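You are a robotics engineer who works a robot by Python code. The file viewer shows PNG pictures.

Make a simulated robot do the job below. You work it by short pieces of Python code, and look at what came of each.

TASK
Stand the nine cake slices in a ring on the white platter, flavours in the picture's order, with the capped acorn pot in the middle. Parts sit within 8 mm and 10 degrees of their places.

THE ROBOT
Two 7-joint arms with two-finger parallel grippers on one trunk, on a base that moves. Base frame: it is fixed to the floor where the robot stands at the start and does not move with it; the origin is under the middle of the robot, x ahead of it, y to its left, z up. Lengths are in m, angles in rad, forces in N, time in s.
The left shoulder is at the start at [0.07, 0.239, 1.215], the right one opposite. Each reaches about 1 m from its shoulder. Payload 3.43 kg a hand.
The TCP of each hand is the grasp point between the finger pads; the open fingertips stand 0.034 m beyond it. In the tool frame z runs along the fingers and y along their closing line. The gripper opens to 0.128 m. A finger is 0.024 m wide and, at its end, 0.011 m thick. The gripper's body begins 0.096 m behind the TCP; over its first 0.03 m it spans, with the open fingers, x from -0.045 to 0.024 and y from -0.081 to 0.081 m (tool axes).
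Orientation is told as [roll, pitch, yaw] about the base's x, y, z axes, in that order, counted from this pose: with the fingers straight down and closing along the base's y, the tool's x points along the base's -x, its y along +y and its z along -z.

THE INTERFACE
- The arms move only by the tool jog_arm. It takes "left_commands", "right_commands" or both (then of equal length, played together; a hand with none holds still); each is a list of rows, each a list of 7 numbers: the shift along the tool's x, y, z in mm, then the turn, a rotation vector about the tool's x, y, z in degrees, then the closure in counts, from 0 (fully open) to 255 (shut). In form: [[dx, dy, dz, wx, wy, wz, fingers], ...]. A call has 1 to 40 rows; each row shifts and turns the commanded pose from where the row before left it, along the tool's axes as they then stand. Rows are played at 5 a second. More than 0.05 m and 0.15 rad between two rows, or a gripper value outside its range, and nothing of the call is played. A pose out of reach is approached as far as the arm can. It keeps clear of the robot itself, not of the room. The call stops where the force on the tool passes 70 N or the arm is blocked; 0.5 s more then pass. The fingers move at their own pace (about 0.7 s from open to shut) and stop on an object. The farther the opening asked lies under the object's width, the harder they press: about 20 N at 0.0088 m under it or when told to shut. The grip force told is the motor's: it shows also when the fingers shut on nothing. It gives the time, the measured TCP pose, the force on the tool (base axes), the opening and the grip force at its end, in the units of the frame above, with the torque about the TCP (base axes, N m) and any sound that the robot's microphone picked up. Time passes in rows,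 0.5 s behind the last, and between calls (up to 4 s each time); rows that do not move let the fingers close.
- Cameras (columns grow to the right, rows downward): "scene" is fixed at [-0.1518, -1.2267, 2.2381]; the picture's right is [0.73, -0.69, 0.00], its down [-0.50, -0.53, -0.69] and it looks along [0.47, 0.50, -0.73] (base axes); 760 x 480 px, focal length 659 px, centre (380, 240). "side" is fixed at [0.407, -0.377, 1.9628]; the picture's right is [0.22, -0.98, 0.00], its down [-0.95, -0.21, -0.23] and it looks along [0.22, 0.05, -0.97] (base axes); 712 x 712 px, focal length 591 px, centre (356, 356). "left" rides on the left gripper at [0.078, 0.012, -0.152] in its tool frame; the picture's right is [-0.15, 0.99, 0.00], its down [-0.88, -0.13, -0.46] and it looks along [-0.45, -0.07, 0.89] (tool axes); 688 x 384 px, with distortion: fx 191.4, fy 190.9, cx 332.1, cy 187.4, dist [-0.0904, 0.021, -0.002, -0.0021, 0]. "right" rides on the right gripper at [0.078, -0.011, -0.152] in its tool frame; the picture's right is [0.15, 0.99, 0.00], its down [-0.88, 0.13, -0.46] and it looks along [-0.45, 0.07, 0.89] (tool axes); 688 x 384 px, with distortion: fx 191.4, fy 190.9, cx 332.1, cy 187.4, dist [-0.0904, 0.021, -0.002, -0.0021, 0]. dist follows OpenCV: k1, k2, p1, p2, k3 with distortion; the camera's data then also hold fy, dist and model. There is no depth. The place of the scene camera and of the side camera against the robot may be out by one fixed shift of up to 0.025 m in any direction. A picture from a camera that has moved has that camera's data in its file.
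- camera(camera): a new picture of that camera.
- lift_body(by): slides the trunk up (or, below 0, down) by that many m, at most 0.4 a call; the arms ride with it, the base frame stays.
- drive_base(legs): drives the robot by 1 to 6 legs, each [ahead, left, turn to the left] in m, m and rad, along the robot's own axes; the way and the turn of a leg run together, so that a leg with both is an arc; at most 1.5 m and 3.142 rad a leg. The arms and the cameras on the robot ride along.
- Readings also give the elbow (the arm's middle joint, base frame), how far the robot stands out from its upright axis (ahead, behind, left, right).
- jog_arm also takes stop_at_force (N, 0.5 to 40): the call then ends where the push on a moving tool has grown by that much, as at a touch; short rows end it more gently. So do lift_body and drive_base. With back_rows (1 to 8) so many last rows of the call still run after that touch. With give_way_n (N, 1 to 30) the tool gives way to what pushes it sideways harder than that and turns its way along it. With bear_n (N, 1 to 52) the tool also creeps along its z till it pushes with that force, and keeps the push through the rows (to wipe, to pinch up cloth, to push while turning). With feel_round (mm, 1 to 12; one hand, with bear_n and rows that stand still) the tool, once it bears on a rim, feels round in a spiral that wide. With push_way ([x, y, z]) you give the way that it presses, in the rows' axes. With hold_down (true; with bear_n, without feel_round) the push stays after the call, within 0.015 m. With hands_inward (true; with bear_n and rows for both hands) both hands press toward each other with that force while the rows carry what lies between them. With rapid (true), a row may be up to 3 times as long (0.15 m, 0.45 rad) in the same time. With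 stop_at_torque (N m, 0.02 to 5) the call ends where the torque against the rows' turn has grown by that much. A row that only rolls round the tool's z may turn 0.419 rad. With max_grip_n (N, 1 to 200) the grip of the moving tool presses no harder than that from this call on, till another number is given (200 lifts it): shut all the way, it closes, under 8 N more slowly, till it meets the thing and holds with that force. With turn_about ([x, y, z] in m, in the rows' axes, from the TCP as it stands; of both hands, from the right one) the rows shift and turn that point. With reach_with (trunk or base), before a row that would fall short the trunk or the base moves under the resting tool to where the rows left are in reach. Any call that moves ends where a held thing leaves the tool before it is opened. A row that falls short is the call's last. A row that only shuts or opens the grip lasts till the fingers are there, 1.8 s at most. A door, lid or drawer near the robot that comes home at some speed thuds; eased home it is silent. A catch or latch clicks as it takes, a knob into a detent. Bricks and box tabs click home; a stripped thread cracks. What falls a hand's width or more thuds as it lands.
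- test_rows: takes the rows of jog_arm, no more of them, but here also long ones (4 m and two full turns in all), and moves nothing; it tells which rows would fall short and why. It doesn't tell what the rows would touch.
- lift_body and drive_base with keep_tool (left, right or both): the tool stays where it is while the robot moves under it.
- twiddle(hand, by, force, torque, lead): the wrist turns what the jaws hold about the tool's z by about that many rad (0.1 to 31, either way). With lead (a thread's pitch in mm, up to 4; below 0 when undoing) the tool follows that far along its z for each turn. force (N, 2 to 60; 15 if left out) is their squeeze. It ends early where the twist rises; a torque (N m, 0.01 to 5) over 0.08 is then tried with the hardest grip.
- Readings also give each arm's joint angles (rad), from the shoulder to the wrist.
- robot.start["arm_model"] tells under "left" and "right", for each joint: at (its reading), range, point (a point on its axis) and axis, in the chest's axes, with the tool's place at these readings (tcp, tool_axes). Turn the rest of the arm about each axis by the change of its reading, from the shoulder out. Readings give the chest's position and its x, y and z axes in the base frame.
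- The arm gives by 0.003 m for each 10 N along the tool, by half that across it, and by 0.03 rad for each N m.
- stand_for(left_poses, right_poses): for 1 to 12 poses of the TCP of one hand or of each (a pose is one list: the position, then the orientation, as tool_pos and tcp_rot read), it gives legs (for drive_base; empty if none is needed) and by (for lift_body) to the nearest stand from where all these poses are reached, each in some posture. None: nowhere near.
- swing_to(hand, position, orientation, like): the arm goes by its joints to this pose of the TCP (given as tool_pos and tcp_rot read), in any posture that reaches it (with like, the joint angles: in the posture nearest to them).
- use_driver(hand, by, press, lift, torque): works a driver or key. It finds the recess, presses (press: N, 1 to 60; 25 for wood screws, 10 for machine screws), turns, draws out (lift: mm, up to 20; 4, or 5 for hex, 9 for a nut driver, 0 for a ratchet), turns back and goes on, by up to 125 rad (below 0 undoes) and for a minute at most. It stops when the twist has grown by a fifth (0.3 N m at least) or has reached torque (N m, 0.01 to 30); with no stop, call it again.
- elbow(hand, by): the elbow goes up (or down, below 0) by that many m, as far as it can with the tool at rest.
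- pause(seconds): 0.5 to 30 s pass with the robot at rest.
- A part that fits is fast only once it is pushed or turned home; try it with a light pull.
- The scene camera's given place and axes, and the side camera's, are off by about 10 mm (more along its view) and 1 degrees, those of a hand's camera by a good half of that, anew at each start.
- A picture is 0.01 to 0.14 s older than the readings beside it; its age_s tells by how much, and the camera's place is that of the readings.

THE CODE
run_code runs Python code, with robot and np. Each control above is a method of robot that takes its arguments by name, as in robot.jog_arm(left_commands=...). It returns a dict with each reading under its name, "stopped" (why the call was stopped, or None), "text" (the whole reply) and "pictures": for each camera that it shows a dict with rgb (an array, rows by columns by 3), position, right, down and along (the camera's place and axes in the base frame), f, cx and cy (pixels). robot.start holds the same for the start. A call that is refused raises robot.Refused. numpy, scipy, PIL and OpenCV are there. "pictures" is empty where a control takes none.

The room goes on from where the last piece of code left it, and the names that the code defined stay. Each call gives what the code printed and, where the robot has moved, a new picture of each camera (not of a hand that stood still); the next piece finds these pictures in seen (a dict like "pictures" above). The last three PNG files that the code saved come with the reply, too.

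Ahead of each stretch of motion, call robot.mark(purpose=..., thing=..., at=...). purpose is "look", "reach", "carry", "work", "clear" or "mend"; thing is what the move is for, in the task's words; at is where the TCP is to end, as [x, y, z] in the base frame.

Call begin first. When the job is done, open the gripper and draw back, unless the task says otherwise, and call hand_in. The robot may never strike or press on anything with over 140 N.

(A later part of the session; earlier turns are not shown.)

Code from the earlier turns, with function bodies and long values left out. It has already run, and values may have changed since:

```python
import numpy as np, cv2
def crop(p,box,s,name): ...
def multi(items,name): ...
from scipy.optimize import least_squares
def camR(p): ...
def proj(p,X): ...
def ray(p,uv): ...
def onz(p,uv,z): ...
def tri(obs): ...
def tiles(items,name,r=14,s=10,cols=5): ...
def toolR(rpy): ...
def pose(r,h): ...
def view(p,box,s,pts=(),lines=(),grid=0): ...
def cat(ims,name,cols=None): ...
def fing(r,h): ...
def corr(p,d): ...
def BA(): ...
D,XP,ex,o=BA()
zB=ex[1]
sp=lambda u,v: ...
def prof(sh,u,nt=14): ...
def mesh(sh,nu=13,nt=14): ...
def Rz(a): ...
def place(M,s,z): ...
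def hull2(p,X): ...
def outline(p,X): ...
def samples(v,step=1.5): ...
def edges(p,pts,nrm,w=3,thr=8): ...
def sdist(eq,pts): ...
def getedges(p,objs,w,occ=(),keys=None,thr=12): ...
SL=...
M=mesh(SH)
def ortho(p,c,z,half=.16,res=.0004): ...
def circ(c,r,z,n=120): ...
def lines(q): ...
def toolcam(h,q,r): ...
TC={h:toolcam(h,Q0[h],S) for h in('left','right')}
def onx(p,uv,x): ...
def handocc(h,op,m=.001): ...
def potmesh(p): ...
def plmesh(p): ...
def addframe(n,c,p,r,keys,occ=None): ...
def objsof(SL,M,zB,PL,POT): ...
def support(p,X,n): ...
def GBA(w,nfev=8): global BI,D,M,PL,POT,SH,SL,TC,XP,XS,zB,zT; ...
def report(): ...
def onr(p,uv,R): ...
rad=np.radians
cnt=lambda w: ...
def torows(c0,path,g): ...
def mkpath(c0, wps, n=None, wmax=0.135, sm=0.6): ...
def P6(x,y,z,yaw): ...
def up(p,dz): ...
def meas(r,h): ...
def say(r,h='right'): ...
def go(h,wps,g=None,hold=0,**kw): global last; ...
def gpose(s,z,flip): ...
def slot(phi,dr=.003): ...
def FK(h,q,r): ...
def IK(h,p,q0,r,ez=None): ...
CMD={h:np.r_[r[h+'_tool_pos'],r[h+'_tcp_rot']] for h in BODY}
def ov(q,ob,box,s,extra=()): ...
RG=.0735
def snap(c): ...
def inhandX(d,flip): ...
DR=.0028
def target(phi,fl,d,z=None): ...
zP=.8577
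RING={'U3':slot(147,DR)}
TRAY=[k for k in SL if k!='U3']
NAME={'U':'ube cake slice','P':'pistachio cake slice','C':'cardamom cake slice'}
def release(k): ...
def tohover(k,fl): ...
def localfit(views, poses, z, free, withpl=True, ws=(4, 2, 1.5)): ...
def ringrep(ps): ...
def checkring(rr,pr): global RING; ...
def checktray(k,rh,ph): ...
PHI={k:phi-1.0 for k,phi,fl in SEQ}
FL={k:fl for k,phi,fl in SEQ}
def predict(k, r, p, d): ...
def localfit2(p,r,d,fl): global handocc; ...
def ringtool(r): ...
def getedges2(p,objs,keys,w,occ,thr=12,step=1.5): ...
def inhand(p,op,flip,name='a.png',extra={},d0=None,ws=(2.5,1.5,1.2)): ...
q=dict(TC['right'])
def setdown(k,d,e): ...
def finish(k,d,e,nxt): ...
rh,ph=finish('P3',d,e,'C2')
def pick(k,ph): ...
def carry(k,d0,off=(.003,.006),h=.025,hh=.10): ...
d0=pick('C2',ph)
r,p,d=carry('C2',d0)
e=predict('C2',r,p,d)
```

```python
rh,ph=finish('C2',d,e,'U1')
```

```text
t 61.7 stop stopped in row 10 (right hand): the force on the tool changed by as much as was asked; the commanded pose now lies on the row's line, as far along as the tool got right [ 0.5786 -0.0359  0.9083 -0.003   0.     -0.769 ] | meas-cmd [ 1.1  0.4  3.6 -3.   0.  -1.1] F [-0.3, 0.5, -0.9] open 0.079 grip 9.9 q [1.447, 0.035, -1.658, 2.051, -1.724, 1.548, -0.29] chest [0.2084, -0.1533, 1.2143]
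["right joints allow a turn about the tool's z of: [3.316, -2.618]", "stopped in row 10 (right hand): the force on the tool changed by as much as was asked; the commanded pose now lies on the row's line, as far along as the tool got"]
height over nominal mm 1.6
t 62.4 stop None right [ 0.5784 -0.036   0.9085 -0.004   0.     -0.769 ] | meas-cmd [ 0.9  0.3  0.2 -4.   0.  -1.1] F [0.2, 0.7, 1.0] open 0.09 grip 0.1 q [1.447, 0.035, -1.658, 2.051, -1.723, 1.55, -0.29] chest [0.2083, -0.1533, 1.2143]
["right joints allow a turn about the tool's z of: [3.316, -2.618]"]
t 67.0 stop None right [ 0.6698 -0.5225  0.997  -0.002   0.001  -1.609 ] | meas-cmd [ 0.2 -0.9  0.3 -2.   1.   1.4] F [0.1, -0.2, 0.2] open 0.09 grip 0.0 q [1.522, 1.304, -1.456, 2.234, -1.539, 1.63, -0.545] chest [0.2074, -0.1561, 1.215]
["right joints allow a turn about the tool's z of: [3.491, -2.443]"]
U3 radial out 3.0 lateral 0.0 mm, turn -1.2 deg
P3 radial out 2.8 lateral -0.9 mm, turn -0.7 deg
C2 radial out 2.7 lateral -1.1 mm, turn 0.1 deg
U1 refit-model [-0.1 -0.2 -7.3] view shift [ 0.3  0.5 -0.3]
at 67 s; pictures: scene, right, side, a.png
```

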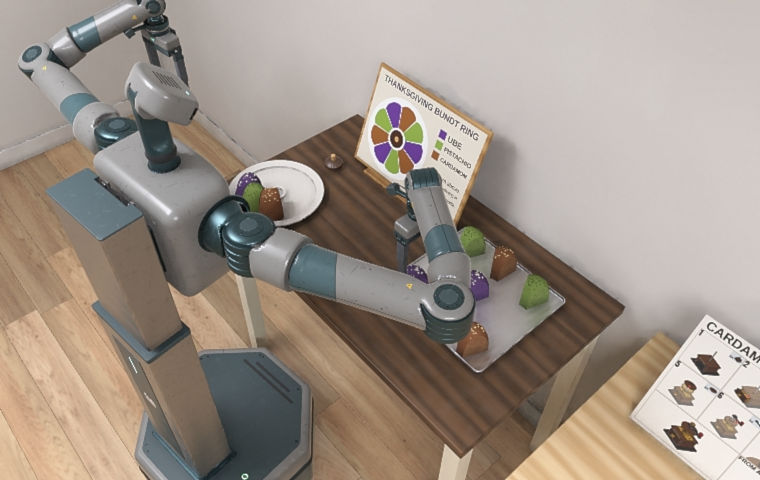

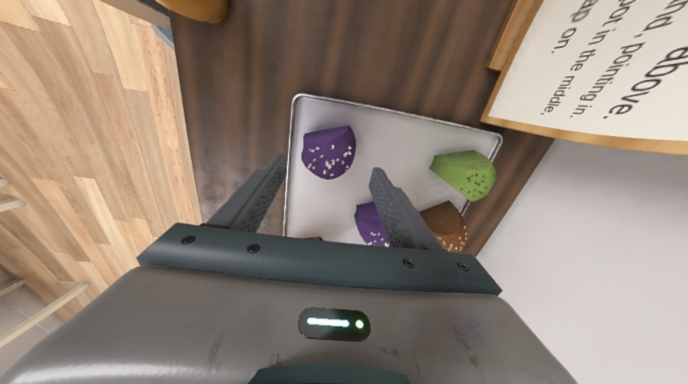

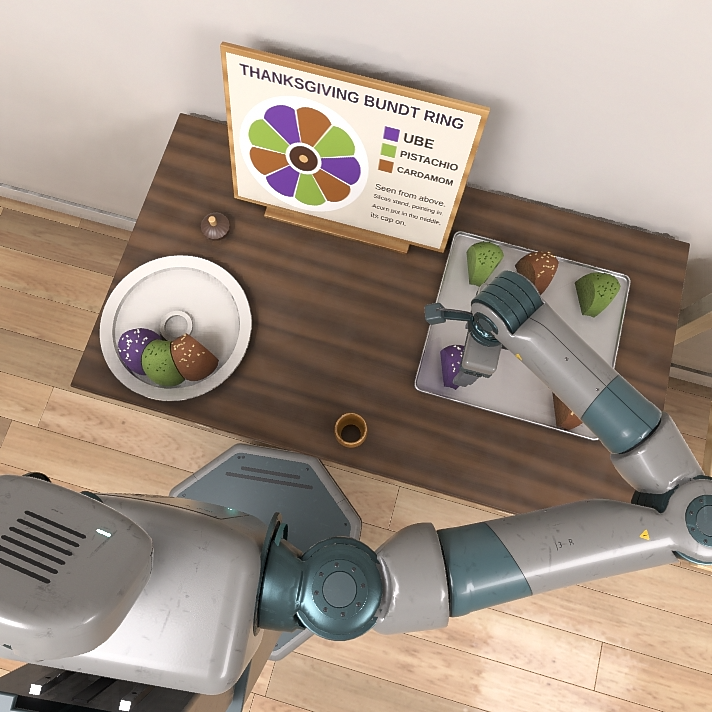

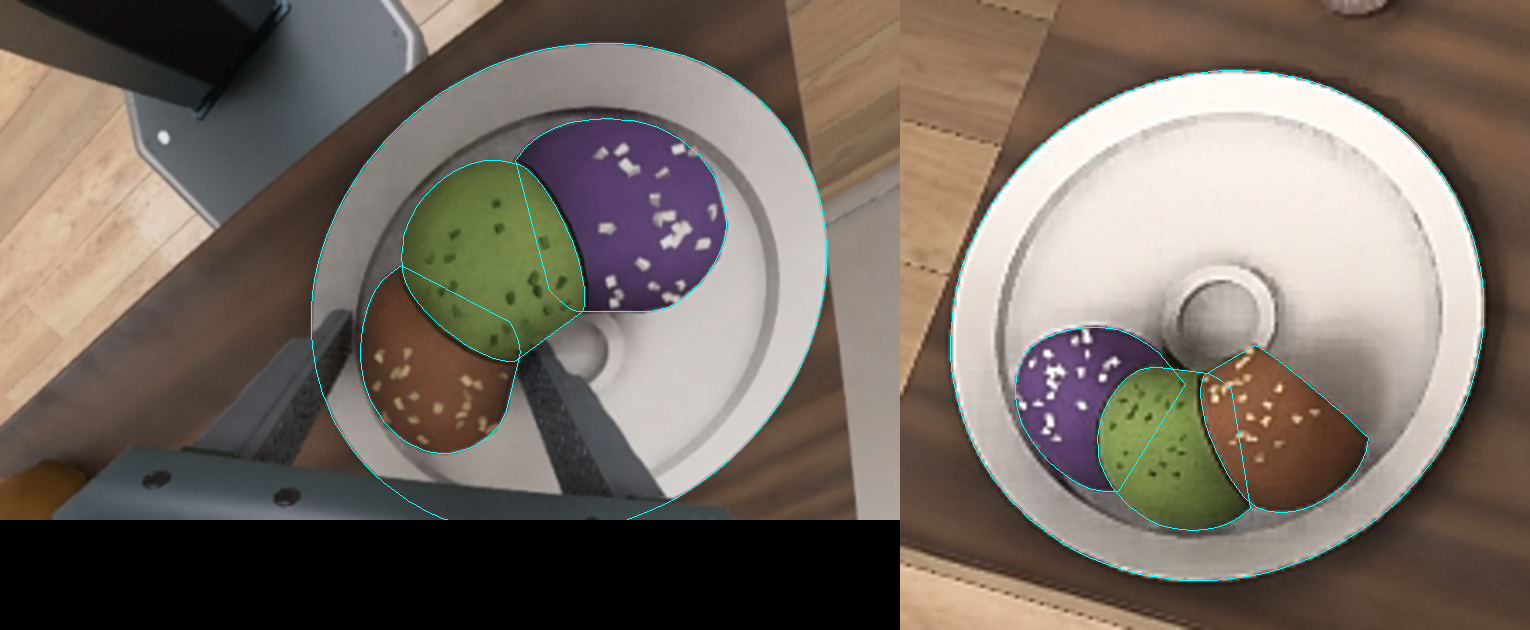

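```python
d0=pick('U1',ph);r,p,d=carry('U1',d0);e=predict('U1',r,p,d)
```

```text
t 68.9 stop None right [ 0.6716 -0.5222  0.9033 -0.002   0.001  -1.609 ] | meas-cmd [ 2.  -0.6  1.6 -2.   1.   1.4] F [-0.1, -0.8, 0.0] open 0.09 grip 0.1 q [1.337, 1.292, -1.531, 2.213, -1.733, 1.459, -0.545] chest [0.2074, -0.1561, 1.215]
["right joints allow a turn about the tool's z of: [3.491, -2.443]"]
t 69.7 stop None right [ 0.6705 -0.5209  0.902  -0.004  -0.001  -1.609 ] | meas-cmd [ 0.9  0.7  0.3 -4.  -1.   1.4] F [0.0, -0.3, 0.3] open 0.0793 grip 9.2 q [1.335, 1.288, -1.531, 2.211, -1.733, 1.461, -0.543] chest [0.2073, -0.1561, 1.2149]
["right joints allow a turn about the tool's z of: [3.491, -2.443]"]
in hand mm [ 0.4 -0.4  0.3] deg [ 0.1  0.4 -0.1]
t 75.2 stop None right [ 0.6315 -0.061   0.9318 -0.002  -0.004  -3.2072] | meas-cmd [-0.6 -0.3  0.1 -2.  -4.   4.2] F [-0.7, -0.4, -1.4] open 0.0793 grip 8.7 q [1.518, 0.133, -1.641, 2.0, -1.653, 1.518, 1.998] chest [0.2082, -0.1531, 1.2145]
["right joints allow a turn about the tool's z of: [1.047, -4.887]"]
in hand mm [ 0.5 -0.5  0.6] deg [-0.1 -0.  -0.1]
TCP by picture - cmd [ 1.5  1.3 -1.1] rot [0.17 0.1  0.04]
at 75 s; pictures: scene, right, side, b.png, a.png
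```

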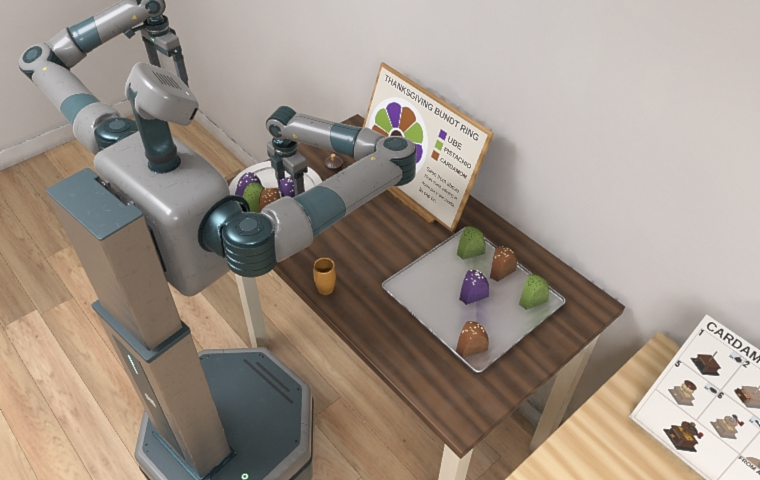

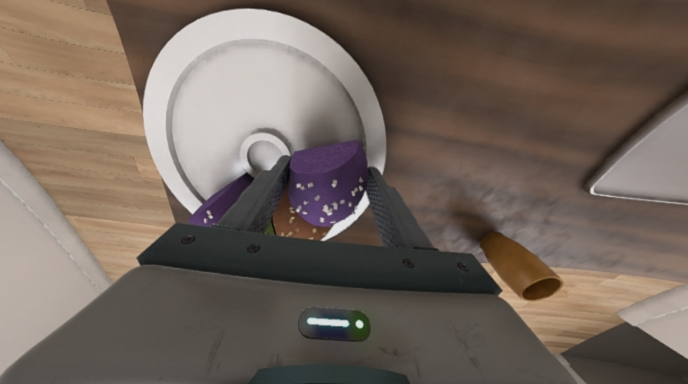

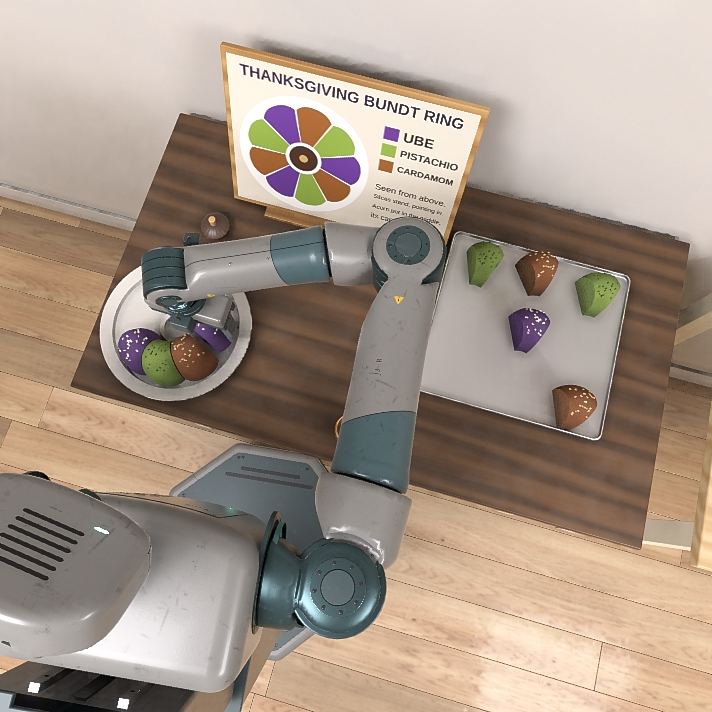

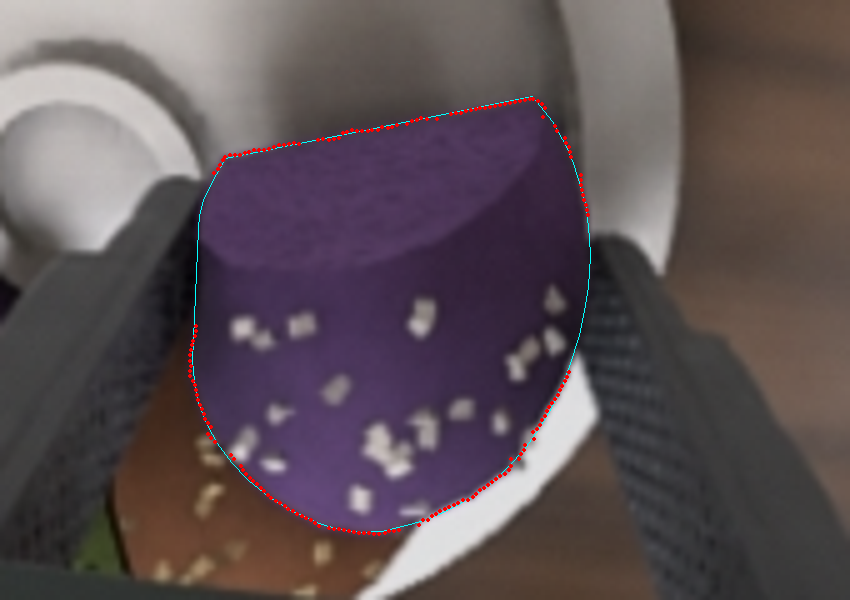

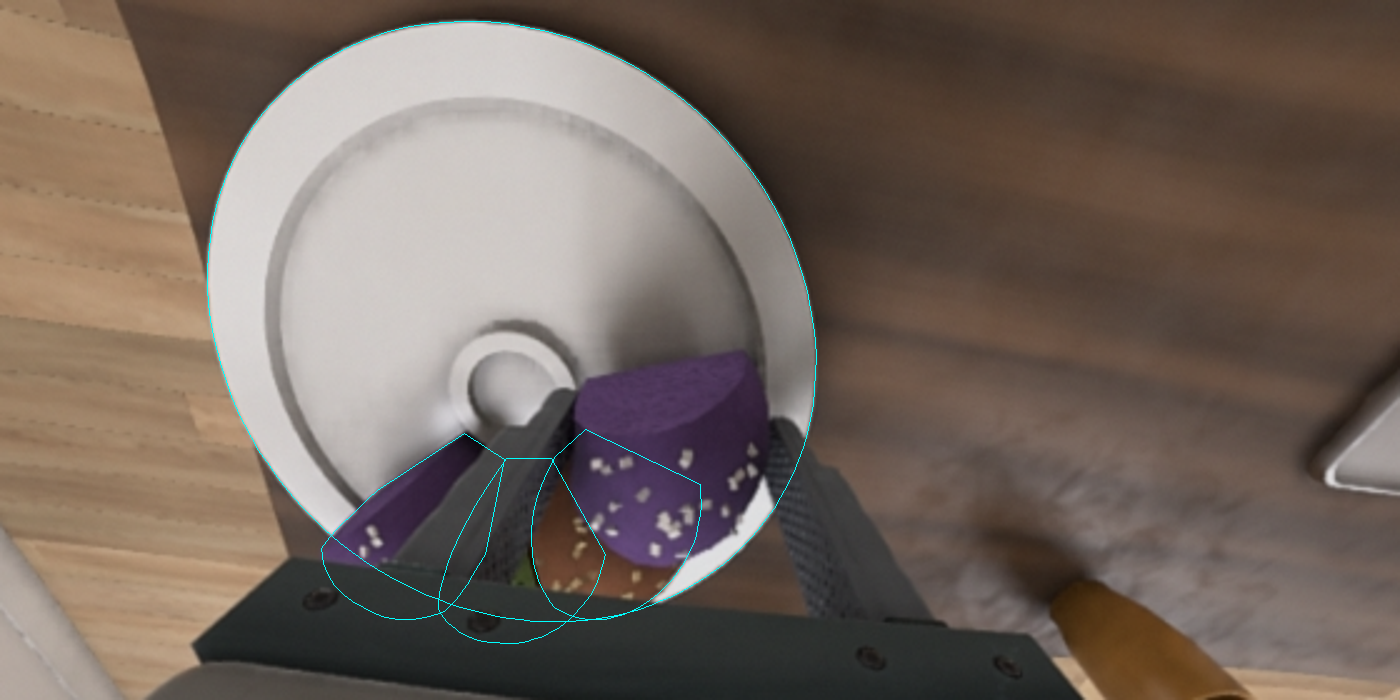

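```python
def tohover(k,fl):
    b=CMD['right'].copy();a=gpose(SL[k],zB,fl)
    robot.mark(purpose="reach",thing=NAME[k[0]],at=a[:3].tolist())
    m=up(b+(a-b)*.7,.115)
    if k=='P1':m[0]-=.03
    r=go('right',[(up(b,.02),.015),(up(b,.10),.03),(m,.045),(up(a,.095),.045)]);return r,snap('right')
rh,ph=finish('U1',d,e,'P1')
```

```text
t 77.6 stop stopped in row 10 (right hand): the force on the tool changed by as much as was asked; the commanded pose now lies on the row's line, as far along as the tool got right [ 0.6263 -0.0561  0.908   0.     -0.004  -3.2072] | meas-cmd [-0.1  1.1  3.3  0.  -4.   4.2] F [-0.4, -0.4, -0.8] open 0.0793 grip 8.8 q [1.482, 0.119, -1.672, 1.997, -1.7, 1.503, 2.012] chest [0.208, -0.153, 1.2145]
["right joints allow a turn about the tool's z of: [1.047, -4.887]", "stopped in row 10 (right hand): the force on the tool changed by as much as was asked; the commanded pose now lies on the row's line, as far along as the tool got"]
height over nominal mm 1.3
t 78.9 stop None right [ 0.6262 -0.0594  0.9075  0.     -0.002  -3.2092] | meas-cmd [-0.2 -2.2 -0.5  0.  -2.   2.2] F [-0.3, 0.3, 0.0] open 0.0902 grip 0.0 q [1.482, 0.122, -1.672, 2.0, -1.698, 1.503, 2.012] chest [0.2081, -0.153, 1.2145]
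["right joints allow a turn about the tool's z of: [1.047, -4.887]"]
t 83.1 stop None right [ 0.8834 -0.5365  0.9951 -0.002  -0.001  -1.633 ] | meas-cmd [-0.3 -1.9 -1.6 -2.  -1.  -0.6] F [0.3, 0.5, -1.3] open 0.0902 grip 0.0 q [1.545, 0.942, -1.478, 1.491, -1.592, 1.639, -0.904] chest [0.208, -0.1553, 1.2156]
["right joints allow a turn about the tool's z of: [3.84, -2.094]"]
U3 radial out 2.2 lateral 0.1 mm, turn -0.7 deg
P3 radial out 2.3 lateral -0.6 mm, turn -0.4 deg
C2 radial out 2.4 lateral -0.1 mm, turn 0.7 deg
U1 radial out 1.6 lateral 0.4 mm, turn -1.8 deg
P1 refit-model [-0.1 -0.1 -5.2] view shift [-1.4 -0.1  0.1]
at 83 s; pictures: scene, right, side, a.png
```

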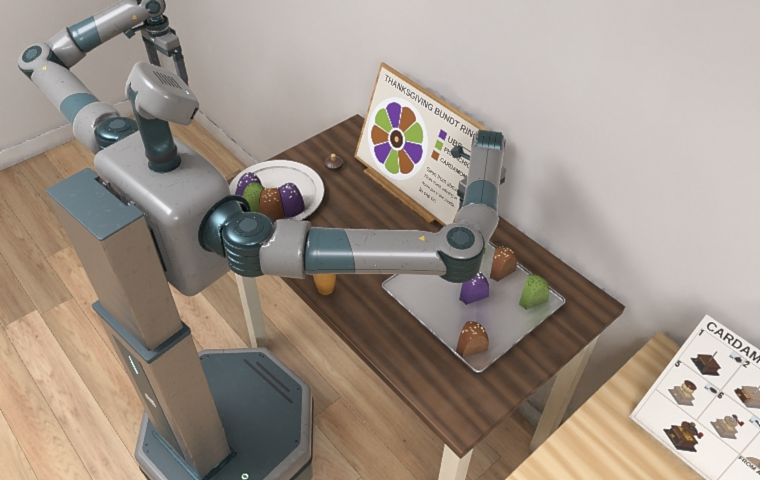

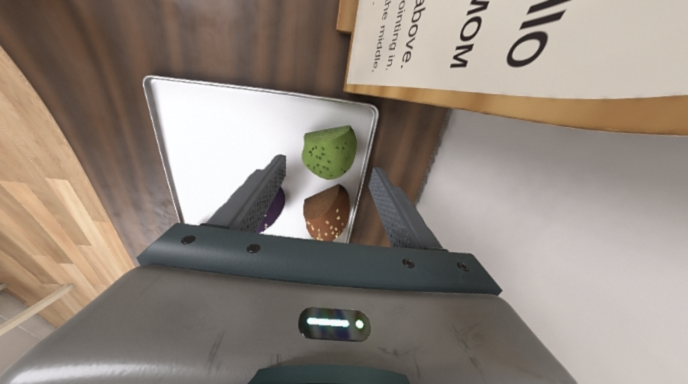

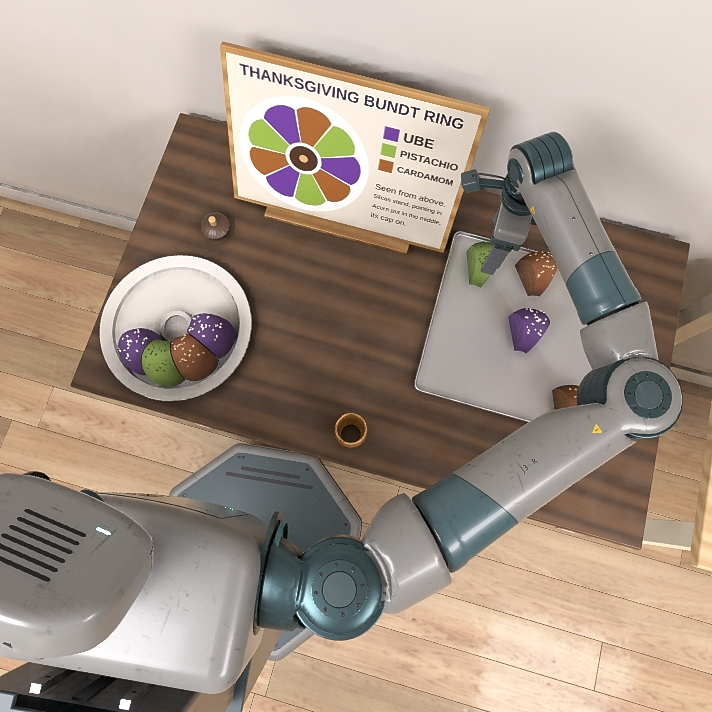

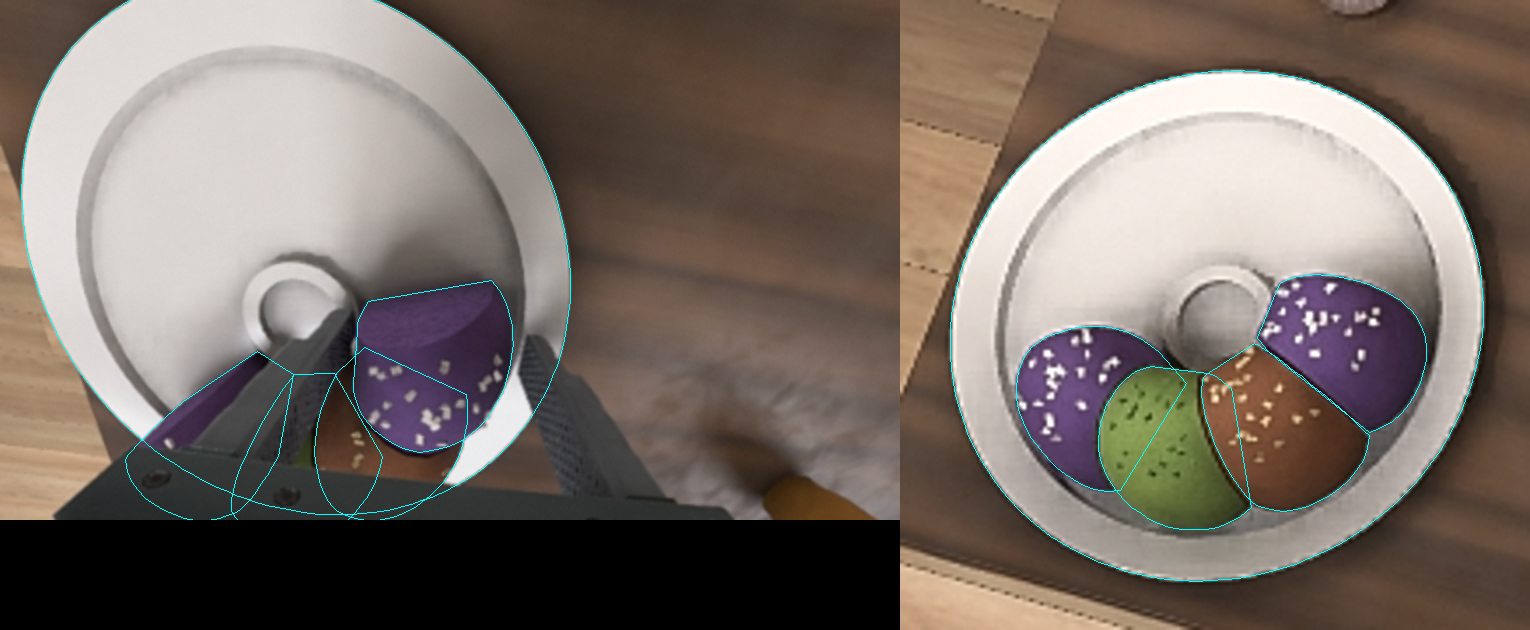

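```python
def carry(k,d0,off=(.003,.006),h=.025,hh=.10):
    fl=FL[k];a=CMD['right'].copy();b=target(PHI[k],fl,d0)
    robot.mark(purpose="carry",thing=NAME[k[0]],at=b[:3].tolist())
    b[:2]+=Rz(rad(PHI[k]))[:2,:2]@off
    w=[(up(a,.02),.015),(up(a,.112),.03)]
    if k=='P1':w=[(up(a,.02),.015),(up(a,.07)+[-.02,0,0,0,0,0],.03),(up(a+(b-a)*.3,.112)+[-.04,0,0,0,0,0],.045)]
    w+=[(up(a+(b-a)*.9,.112),.045),(up(b,hh),.025)]
    if h<hh:w+=[(up(b,hh-.012),.01),(up(b,h),.02)]
    r=go('right',w);assert r['stopped'] is None
    p=snap('right');d=inhand(p,r['right_opening'],fl,'b.png',ringtool(r),d0,(1.5,1.2));return r,p,d
d0=pick('P1',ph);r,p,d=carry('P1',d0);e=predict('P1',r,p,d)
```

```text
t 85.1 stop None right [ 0.884  -0.535   0.9033  0.     -0.001  -1.633 ] | meas-cmd [ 0.3 -0.4  1.6  0.  -1.  -0.6] F [0.0, -0.1, -0.9] open 0.0902 grip 0.1 q [1.435, 0.932, -1.548, 1.471, -1.642, 1.475, -0.908] chest [0.2074, -0.1553, 1.2116]
["right joints allow a turn about the tool's z of: [3.84, -2.094]"]
t 86.0 stop None right [ 0.8842 -0.5337  0.9024 -0.004  -0.001  -1.633 ] | meas-cmd [ 0.5  0.9  0.7 -4.  -1.  -0.6] F [0.7, 0.6, 0.1] open 0.0794 grip 9.9 q [1.435, 0.93, -1.548, 1.47, -1.642, 1.477, -0.908] chest [0.2073, -0.1553, 1.2116]
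["right joints allow a turn about the tool's z of: [3.84, -2.094]"]
in hand mm [ 0.5 -0.8  0.3] deg [-0.1  0.4 -0.1]
t 91.2 stop None right [ 0.6838 -0.0394  0.9335  0.     -0.002  -2.512 ] | meas-cmd [ 0.8  1.9  1.8  0.  -2.   1.3] F [0.5, 0.2, -0.6] open 0.0794 grip 9.5 q [1.515, 0.106, -1.614, 1.82, -1.637, 1.536, 1.147] chest [0.2085, -0.1534, 1.2094]
["right joints allow a turn about the tool's z of: [1.92, -4.014]"]
in hand mm [ 0.6 -0.9 -0.2] deg [ 0.4 -0.  -0. ]
TCP by picture - cmd [2.6 3.9 1.3] rot [-0.44  0.12  0.1 ]
at 91 s; pictures: scene, right, side, b.png, a.png
```

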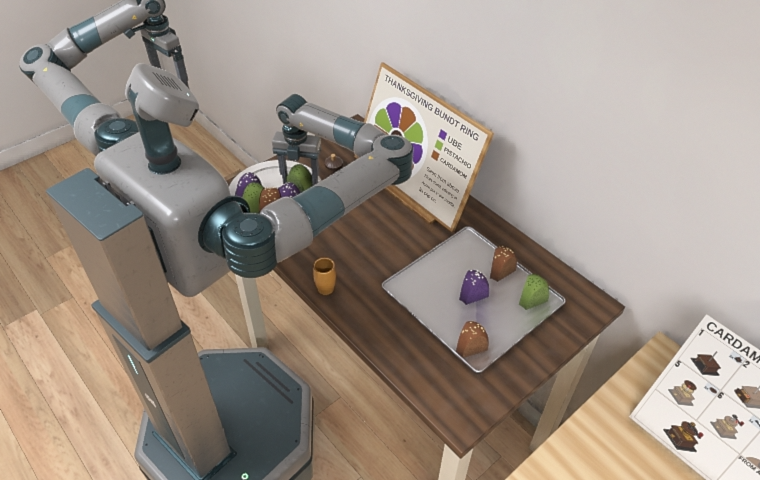

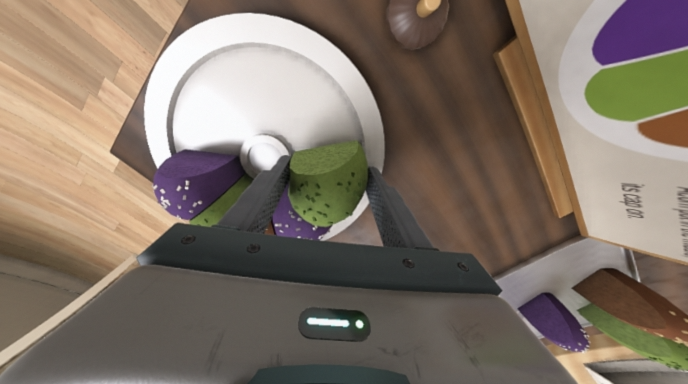

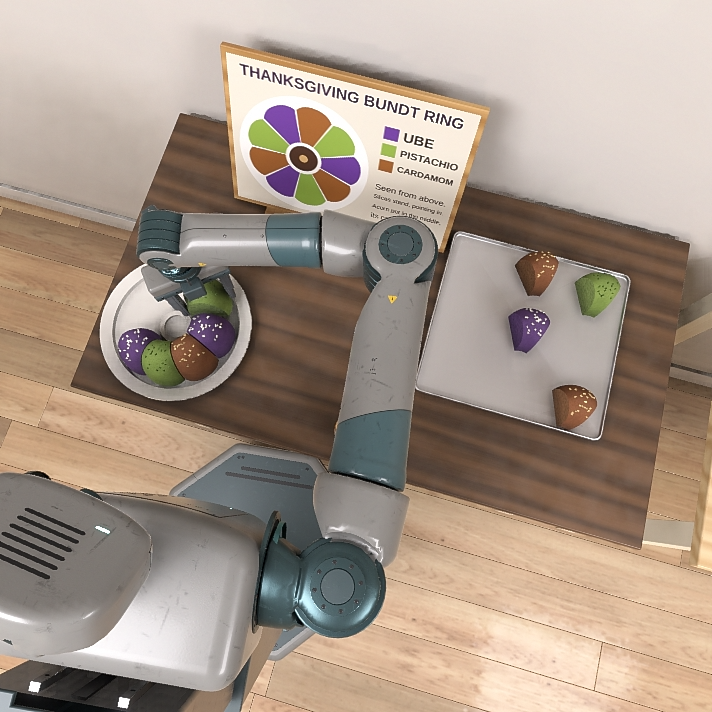

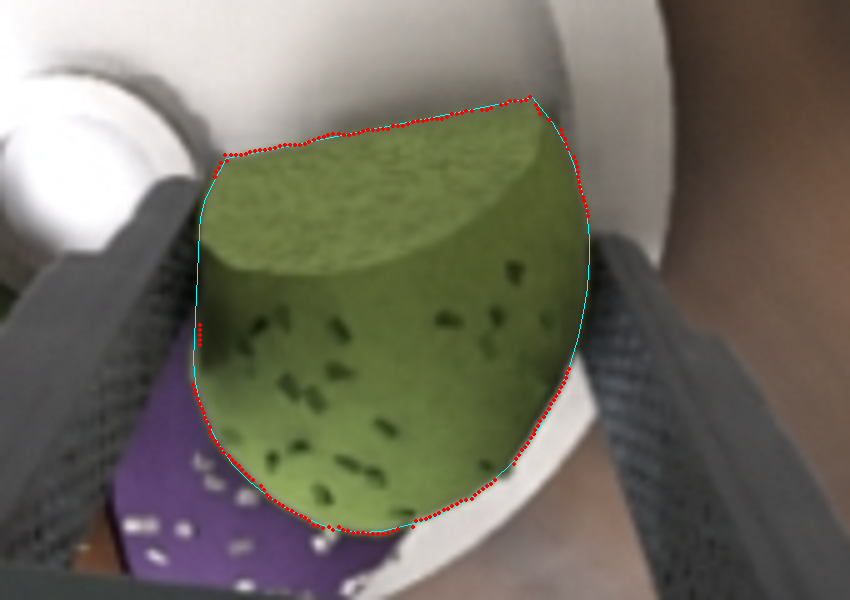

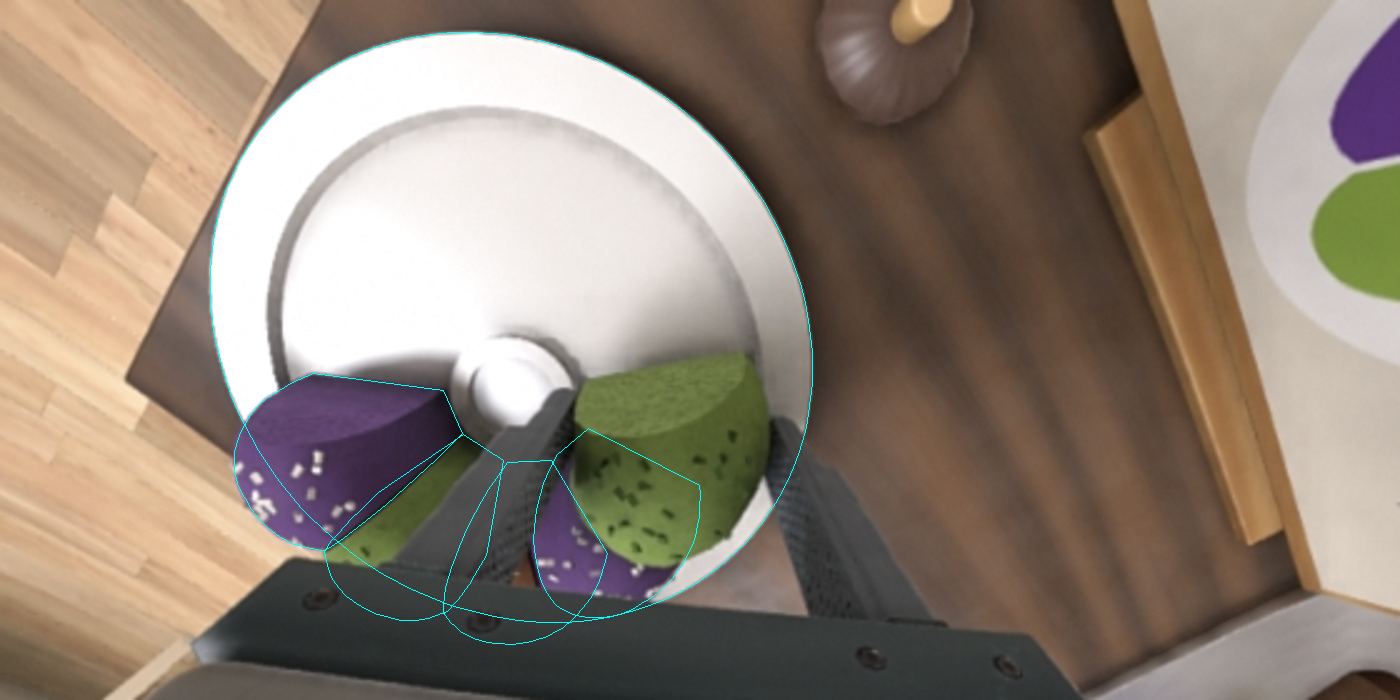

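```python
pcap1=p;rcap1=r
rh,ph=finish('P1',d,e,'C3')
```

```text
t 94.1 stop stopped in row 12 (right hand): the force on the tool changed by as much as was asked; the commanded pose now lies on the row's line, as far along as the tool got right [ 0.6748 -0.0446  0.9082  0.     -0.002  -2.512 ] | meas-cmd [-1.6 -2.4  3.5  0.  -2.   1.3] F [-0.3, -0.1, 0.3] open 0.0794 grip 9.6 q [1.478, 0.112, -1.644, 1.841, -1.681, 1.515, 1.168] chest [0.2081, -0.1538, 1.2094]
["right joints allow a turn about the tool's z of: [1.92, -4.014]", "stopped in row 12 (right hand): the force on the tool changed by as much as was asked; the commanded pose now lies on the row's line, as far along as the tool got"]
height over nominal mm 1.5
t 94.6 stop None right [ 0.6751 -0.0441  0.9082  0.     -0.004  -2.512 ] | meas-cmd [-1.3 -1.9  0.   0.  -4.   1.3] F [0.7, 0.8, 0.5] open 0.0903 grip 0.0 q [1.478, 0.112, -1.644, 1.84, -1.679, 1.515, 1.166] chest [0.2082, -0.1536, 1.2095]
["right joints allow a turn about the tool's z of: [1.92, -4.014]"]
t 100.3 stop None right [ 0.641  -0.7446  0.9968 -0.003  -0.001  -1.662 ] | meas-cmd [ 0.1 -1.2  0.1 -3.  -1.  -1. ] F [0.2, 0.4, -0.2] open 0.0903 grip 0.2 q [1.443, 1.658, -1.388, 1.915, -1.541, 1.62, -1.161] chest [0.2064, -0.1558, 1.2097]
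["right joints allow a turn about the tool's z of: [4.014, -1.745]"]
U3 radial out 1.7 lateral 0.2 mm, turn -3.1 deg
P3 radial out 2.2 lateral -0.6 mm, turn -0.2 deg
C2 radial out 1.9 lateral -0.3 mm, turn 1.5 deg
U1 radial out 1.2 lateral 1.1 mm, turn -1.0 deg
P1 radial out 3.0 lateral -0.6 mm, turn -3.9 deg
C3 refit-model [ -0.2  -0.5 -36. ] view shift [-0.4  1.4 -0.2]
at 100 s; pictures: scene, right, side, a.png
```

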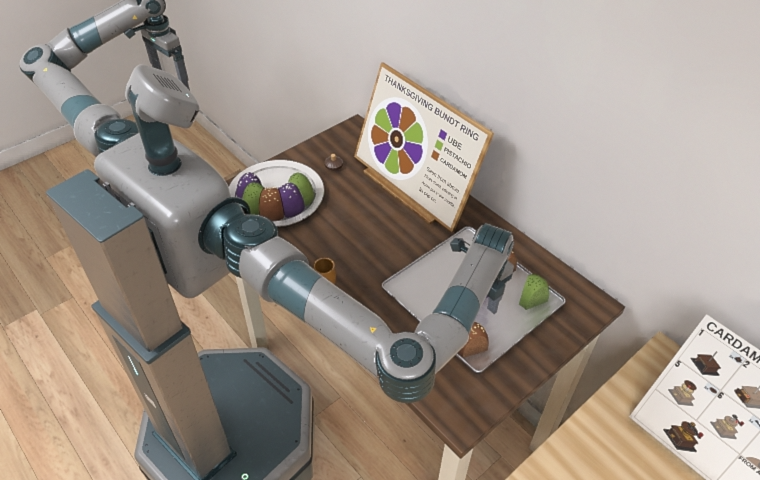

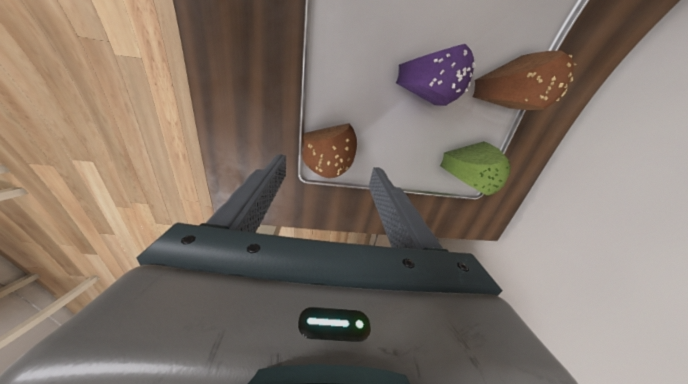

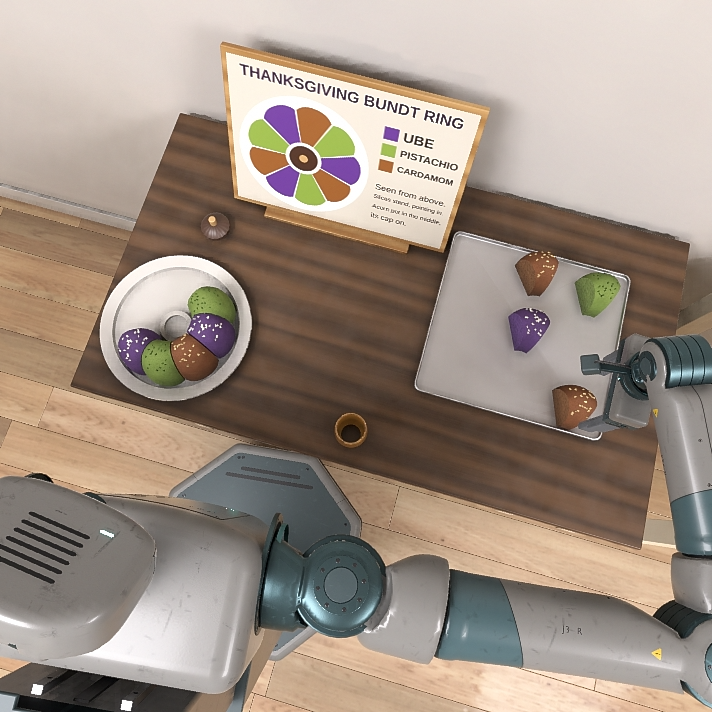

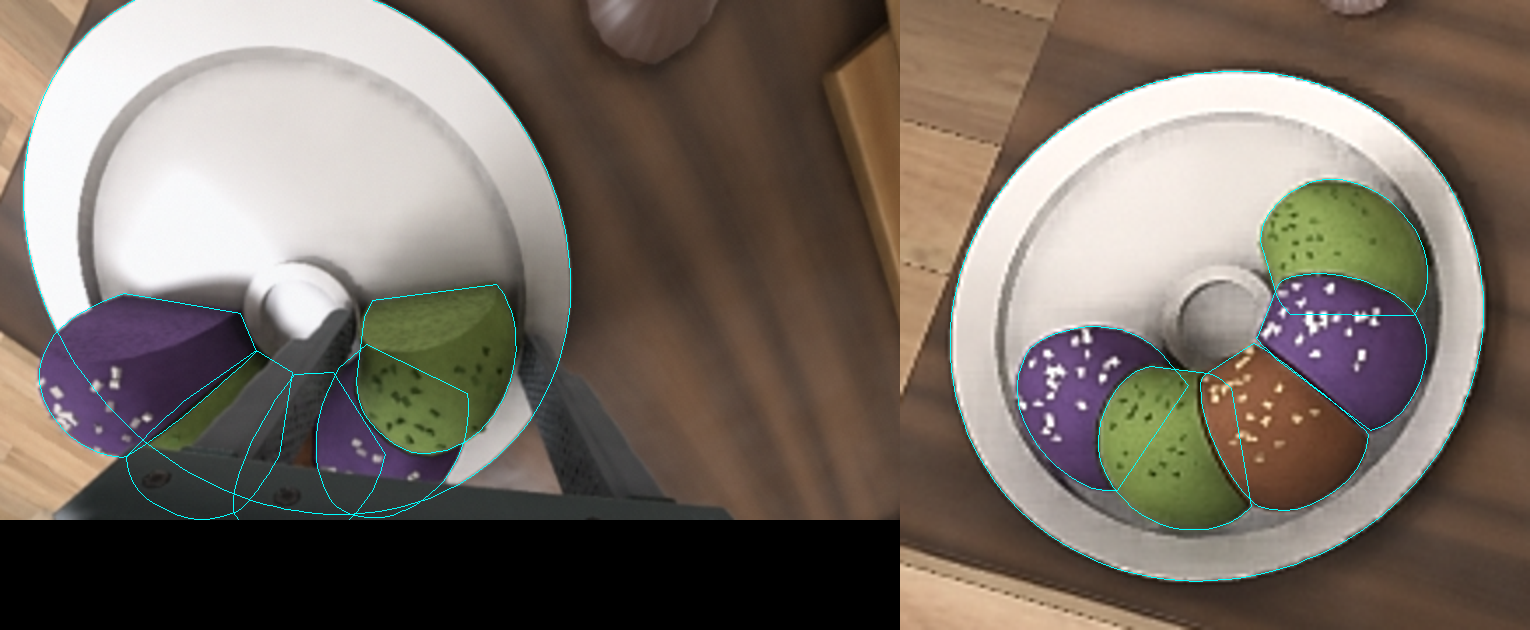

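```python
NOM={k:slot(PHI[k],DR) for k in PHI}
def avg(c,n=4):
    ps=[snap(c) for i in range(n)];o=dict(ps[0]);o['rgb']=np.mean([a['rgb'] for a in ps],0).astype('uint8');return o
sd,sc=avg('side'),avg('scene')
ps,qs,ob=localfit([('side',sd,None),('scene',sc,None)],{k:NOM[k] for k in RING},zP,list(RING),ws=(1.5,1.2));ringrep(ps)
on={k:place(M,NOM[k],zP) for k in RING}
cat([ov(qs[0],on,(95,250,255,405),5),ov(qs[1],on,(220,150,335,235),7)],'a.png')
cat([view(qs[0],(95,250,255,405),5),view(qs[1],(220,150,335,235),7)],'b.png')
```

```text
U3 radial out 2.5 lateral -0.1 mm, turn 0.1 deg
P3 radial out 2.2 lateral -0.8 mm, turn -0.3 deg
C2 radial out 1.9 lateral -0.2 mm, turn 1.9 deg
U1 radial out 1.2 lateral 0.8 mm, turn 0.2 deg
P1 radial out 2.5 lateral -0.5 mm, turn -0.0 deg
at 100 s; pictures: a.png, b.png
```

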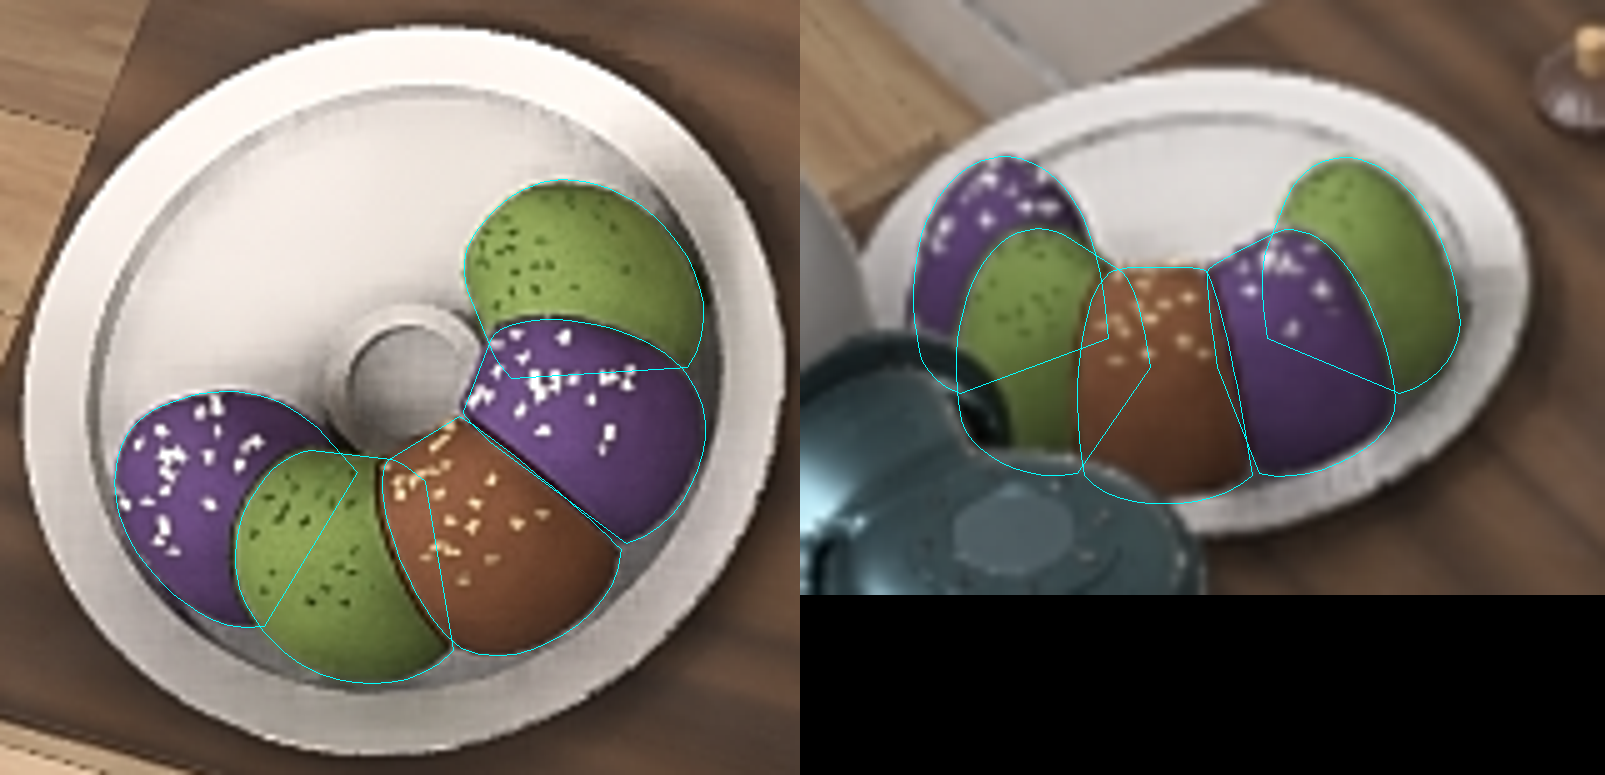

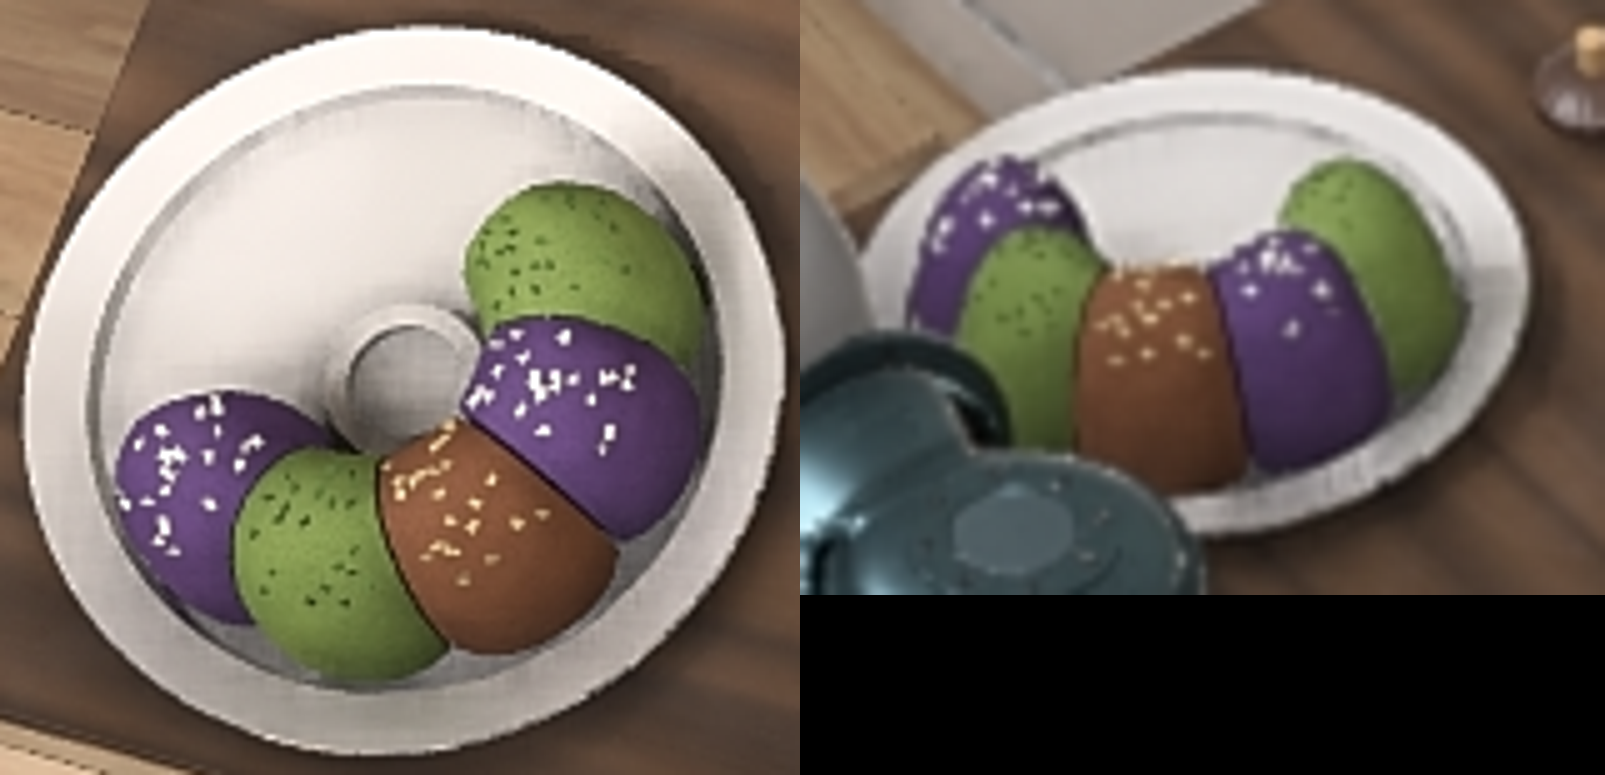

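```python
RING=ps
def checkring(rr,pr):
    global RING,PRL
    PRL=(rr,pr)
    RING,qs,ob=localfit([('right',pr,rr['right_opening']),('side',snap('side'),None),('scene',snap('scene'),None)],{k:NOM[k] for k in RING},zP,list(RING),ws=(2,1.5,1.2));ringrep(RING)
    cat([ov(qs[0],ob,(110,0,560,260),2),ov(qs[1],ob,(85,235,265,415),3.5)],'a.png')
g=gpose(SL['C3'],0,0);SL['C3']=np.array([g[0]-RG*np.cos(-.103),g[1]-RG*np.sin(-.103),-.103])
d0=pick('C3',ph);r,p,d=carry('C3',d0);e=predict('C3',r,p,d)
```

```text
t 102.6 stop None right [ 0.6404 -0.7441  0.9019 -0.004   0.001  -1.672 ] | meas-cmd [-0.5 -0.7  0.2 -4.   1.   1.8] F [1.0, -0.1, -0.5] open 0.0903 grip 0.0 q [1.292, 1.641, -1.51, 1.904, -1.623, 1.361, -1.14] chest [0.2064, -0.1558, 1.2097]
["right joints allow a turn about the tool's z of: [4.014, -1.745]"]
t 103.8 stop None right [ 0.64   -0.7437  0.9022 -0.004   0.001  -1.672 ] | meas-cmd [-0.9 -0.3  0.5 -4.   1.   1.8] F [-1.9, 0.2, 1.9] open 0.0791 grip 9.5 q [1.292, 1.639, -1.508, 1.904, -1.623, 1.363, -1.14] chest [0.2062, -0.1556, 1.2097]
["right joints allow a turn about the tool's z of: [4.014, -1.745]"]
in hand mm [ 0.5 -0.1 -0.2] deg [ 0.6  0.2 -0. ]
t 110.6 stop None right [ 0.7076  0.0042  0.9316 -0.001  -0.004  -1.814 ] | meas-cmd [-1.5 -1.1 -0.1 -1.  -4.   1.1] F [0.5, -0.1, -1.6] open 0.0791 grip 9.9 q [1.452, 0.007, -1.538, 1.637, -1.689, 1.611, 0.36] chest [0.2065, -0.1536, 1.2098]
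["right joints allow a turn about the tool's z of: [2.793, -3.316]"]
in hand mm [ 0.5  0.  -0.1] deg [ 0.6  0.3 -0. ]
TCP by picture - cmd [-0.3  2.6 -2. ] rot [-0.38  0.17  0.11]
at 111 s; pictures: scene, right, side, b.png, a.png
```

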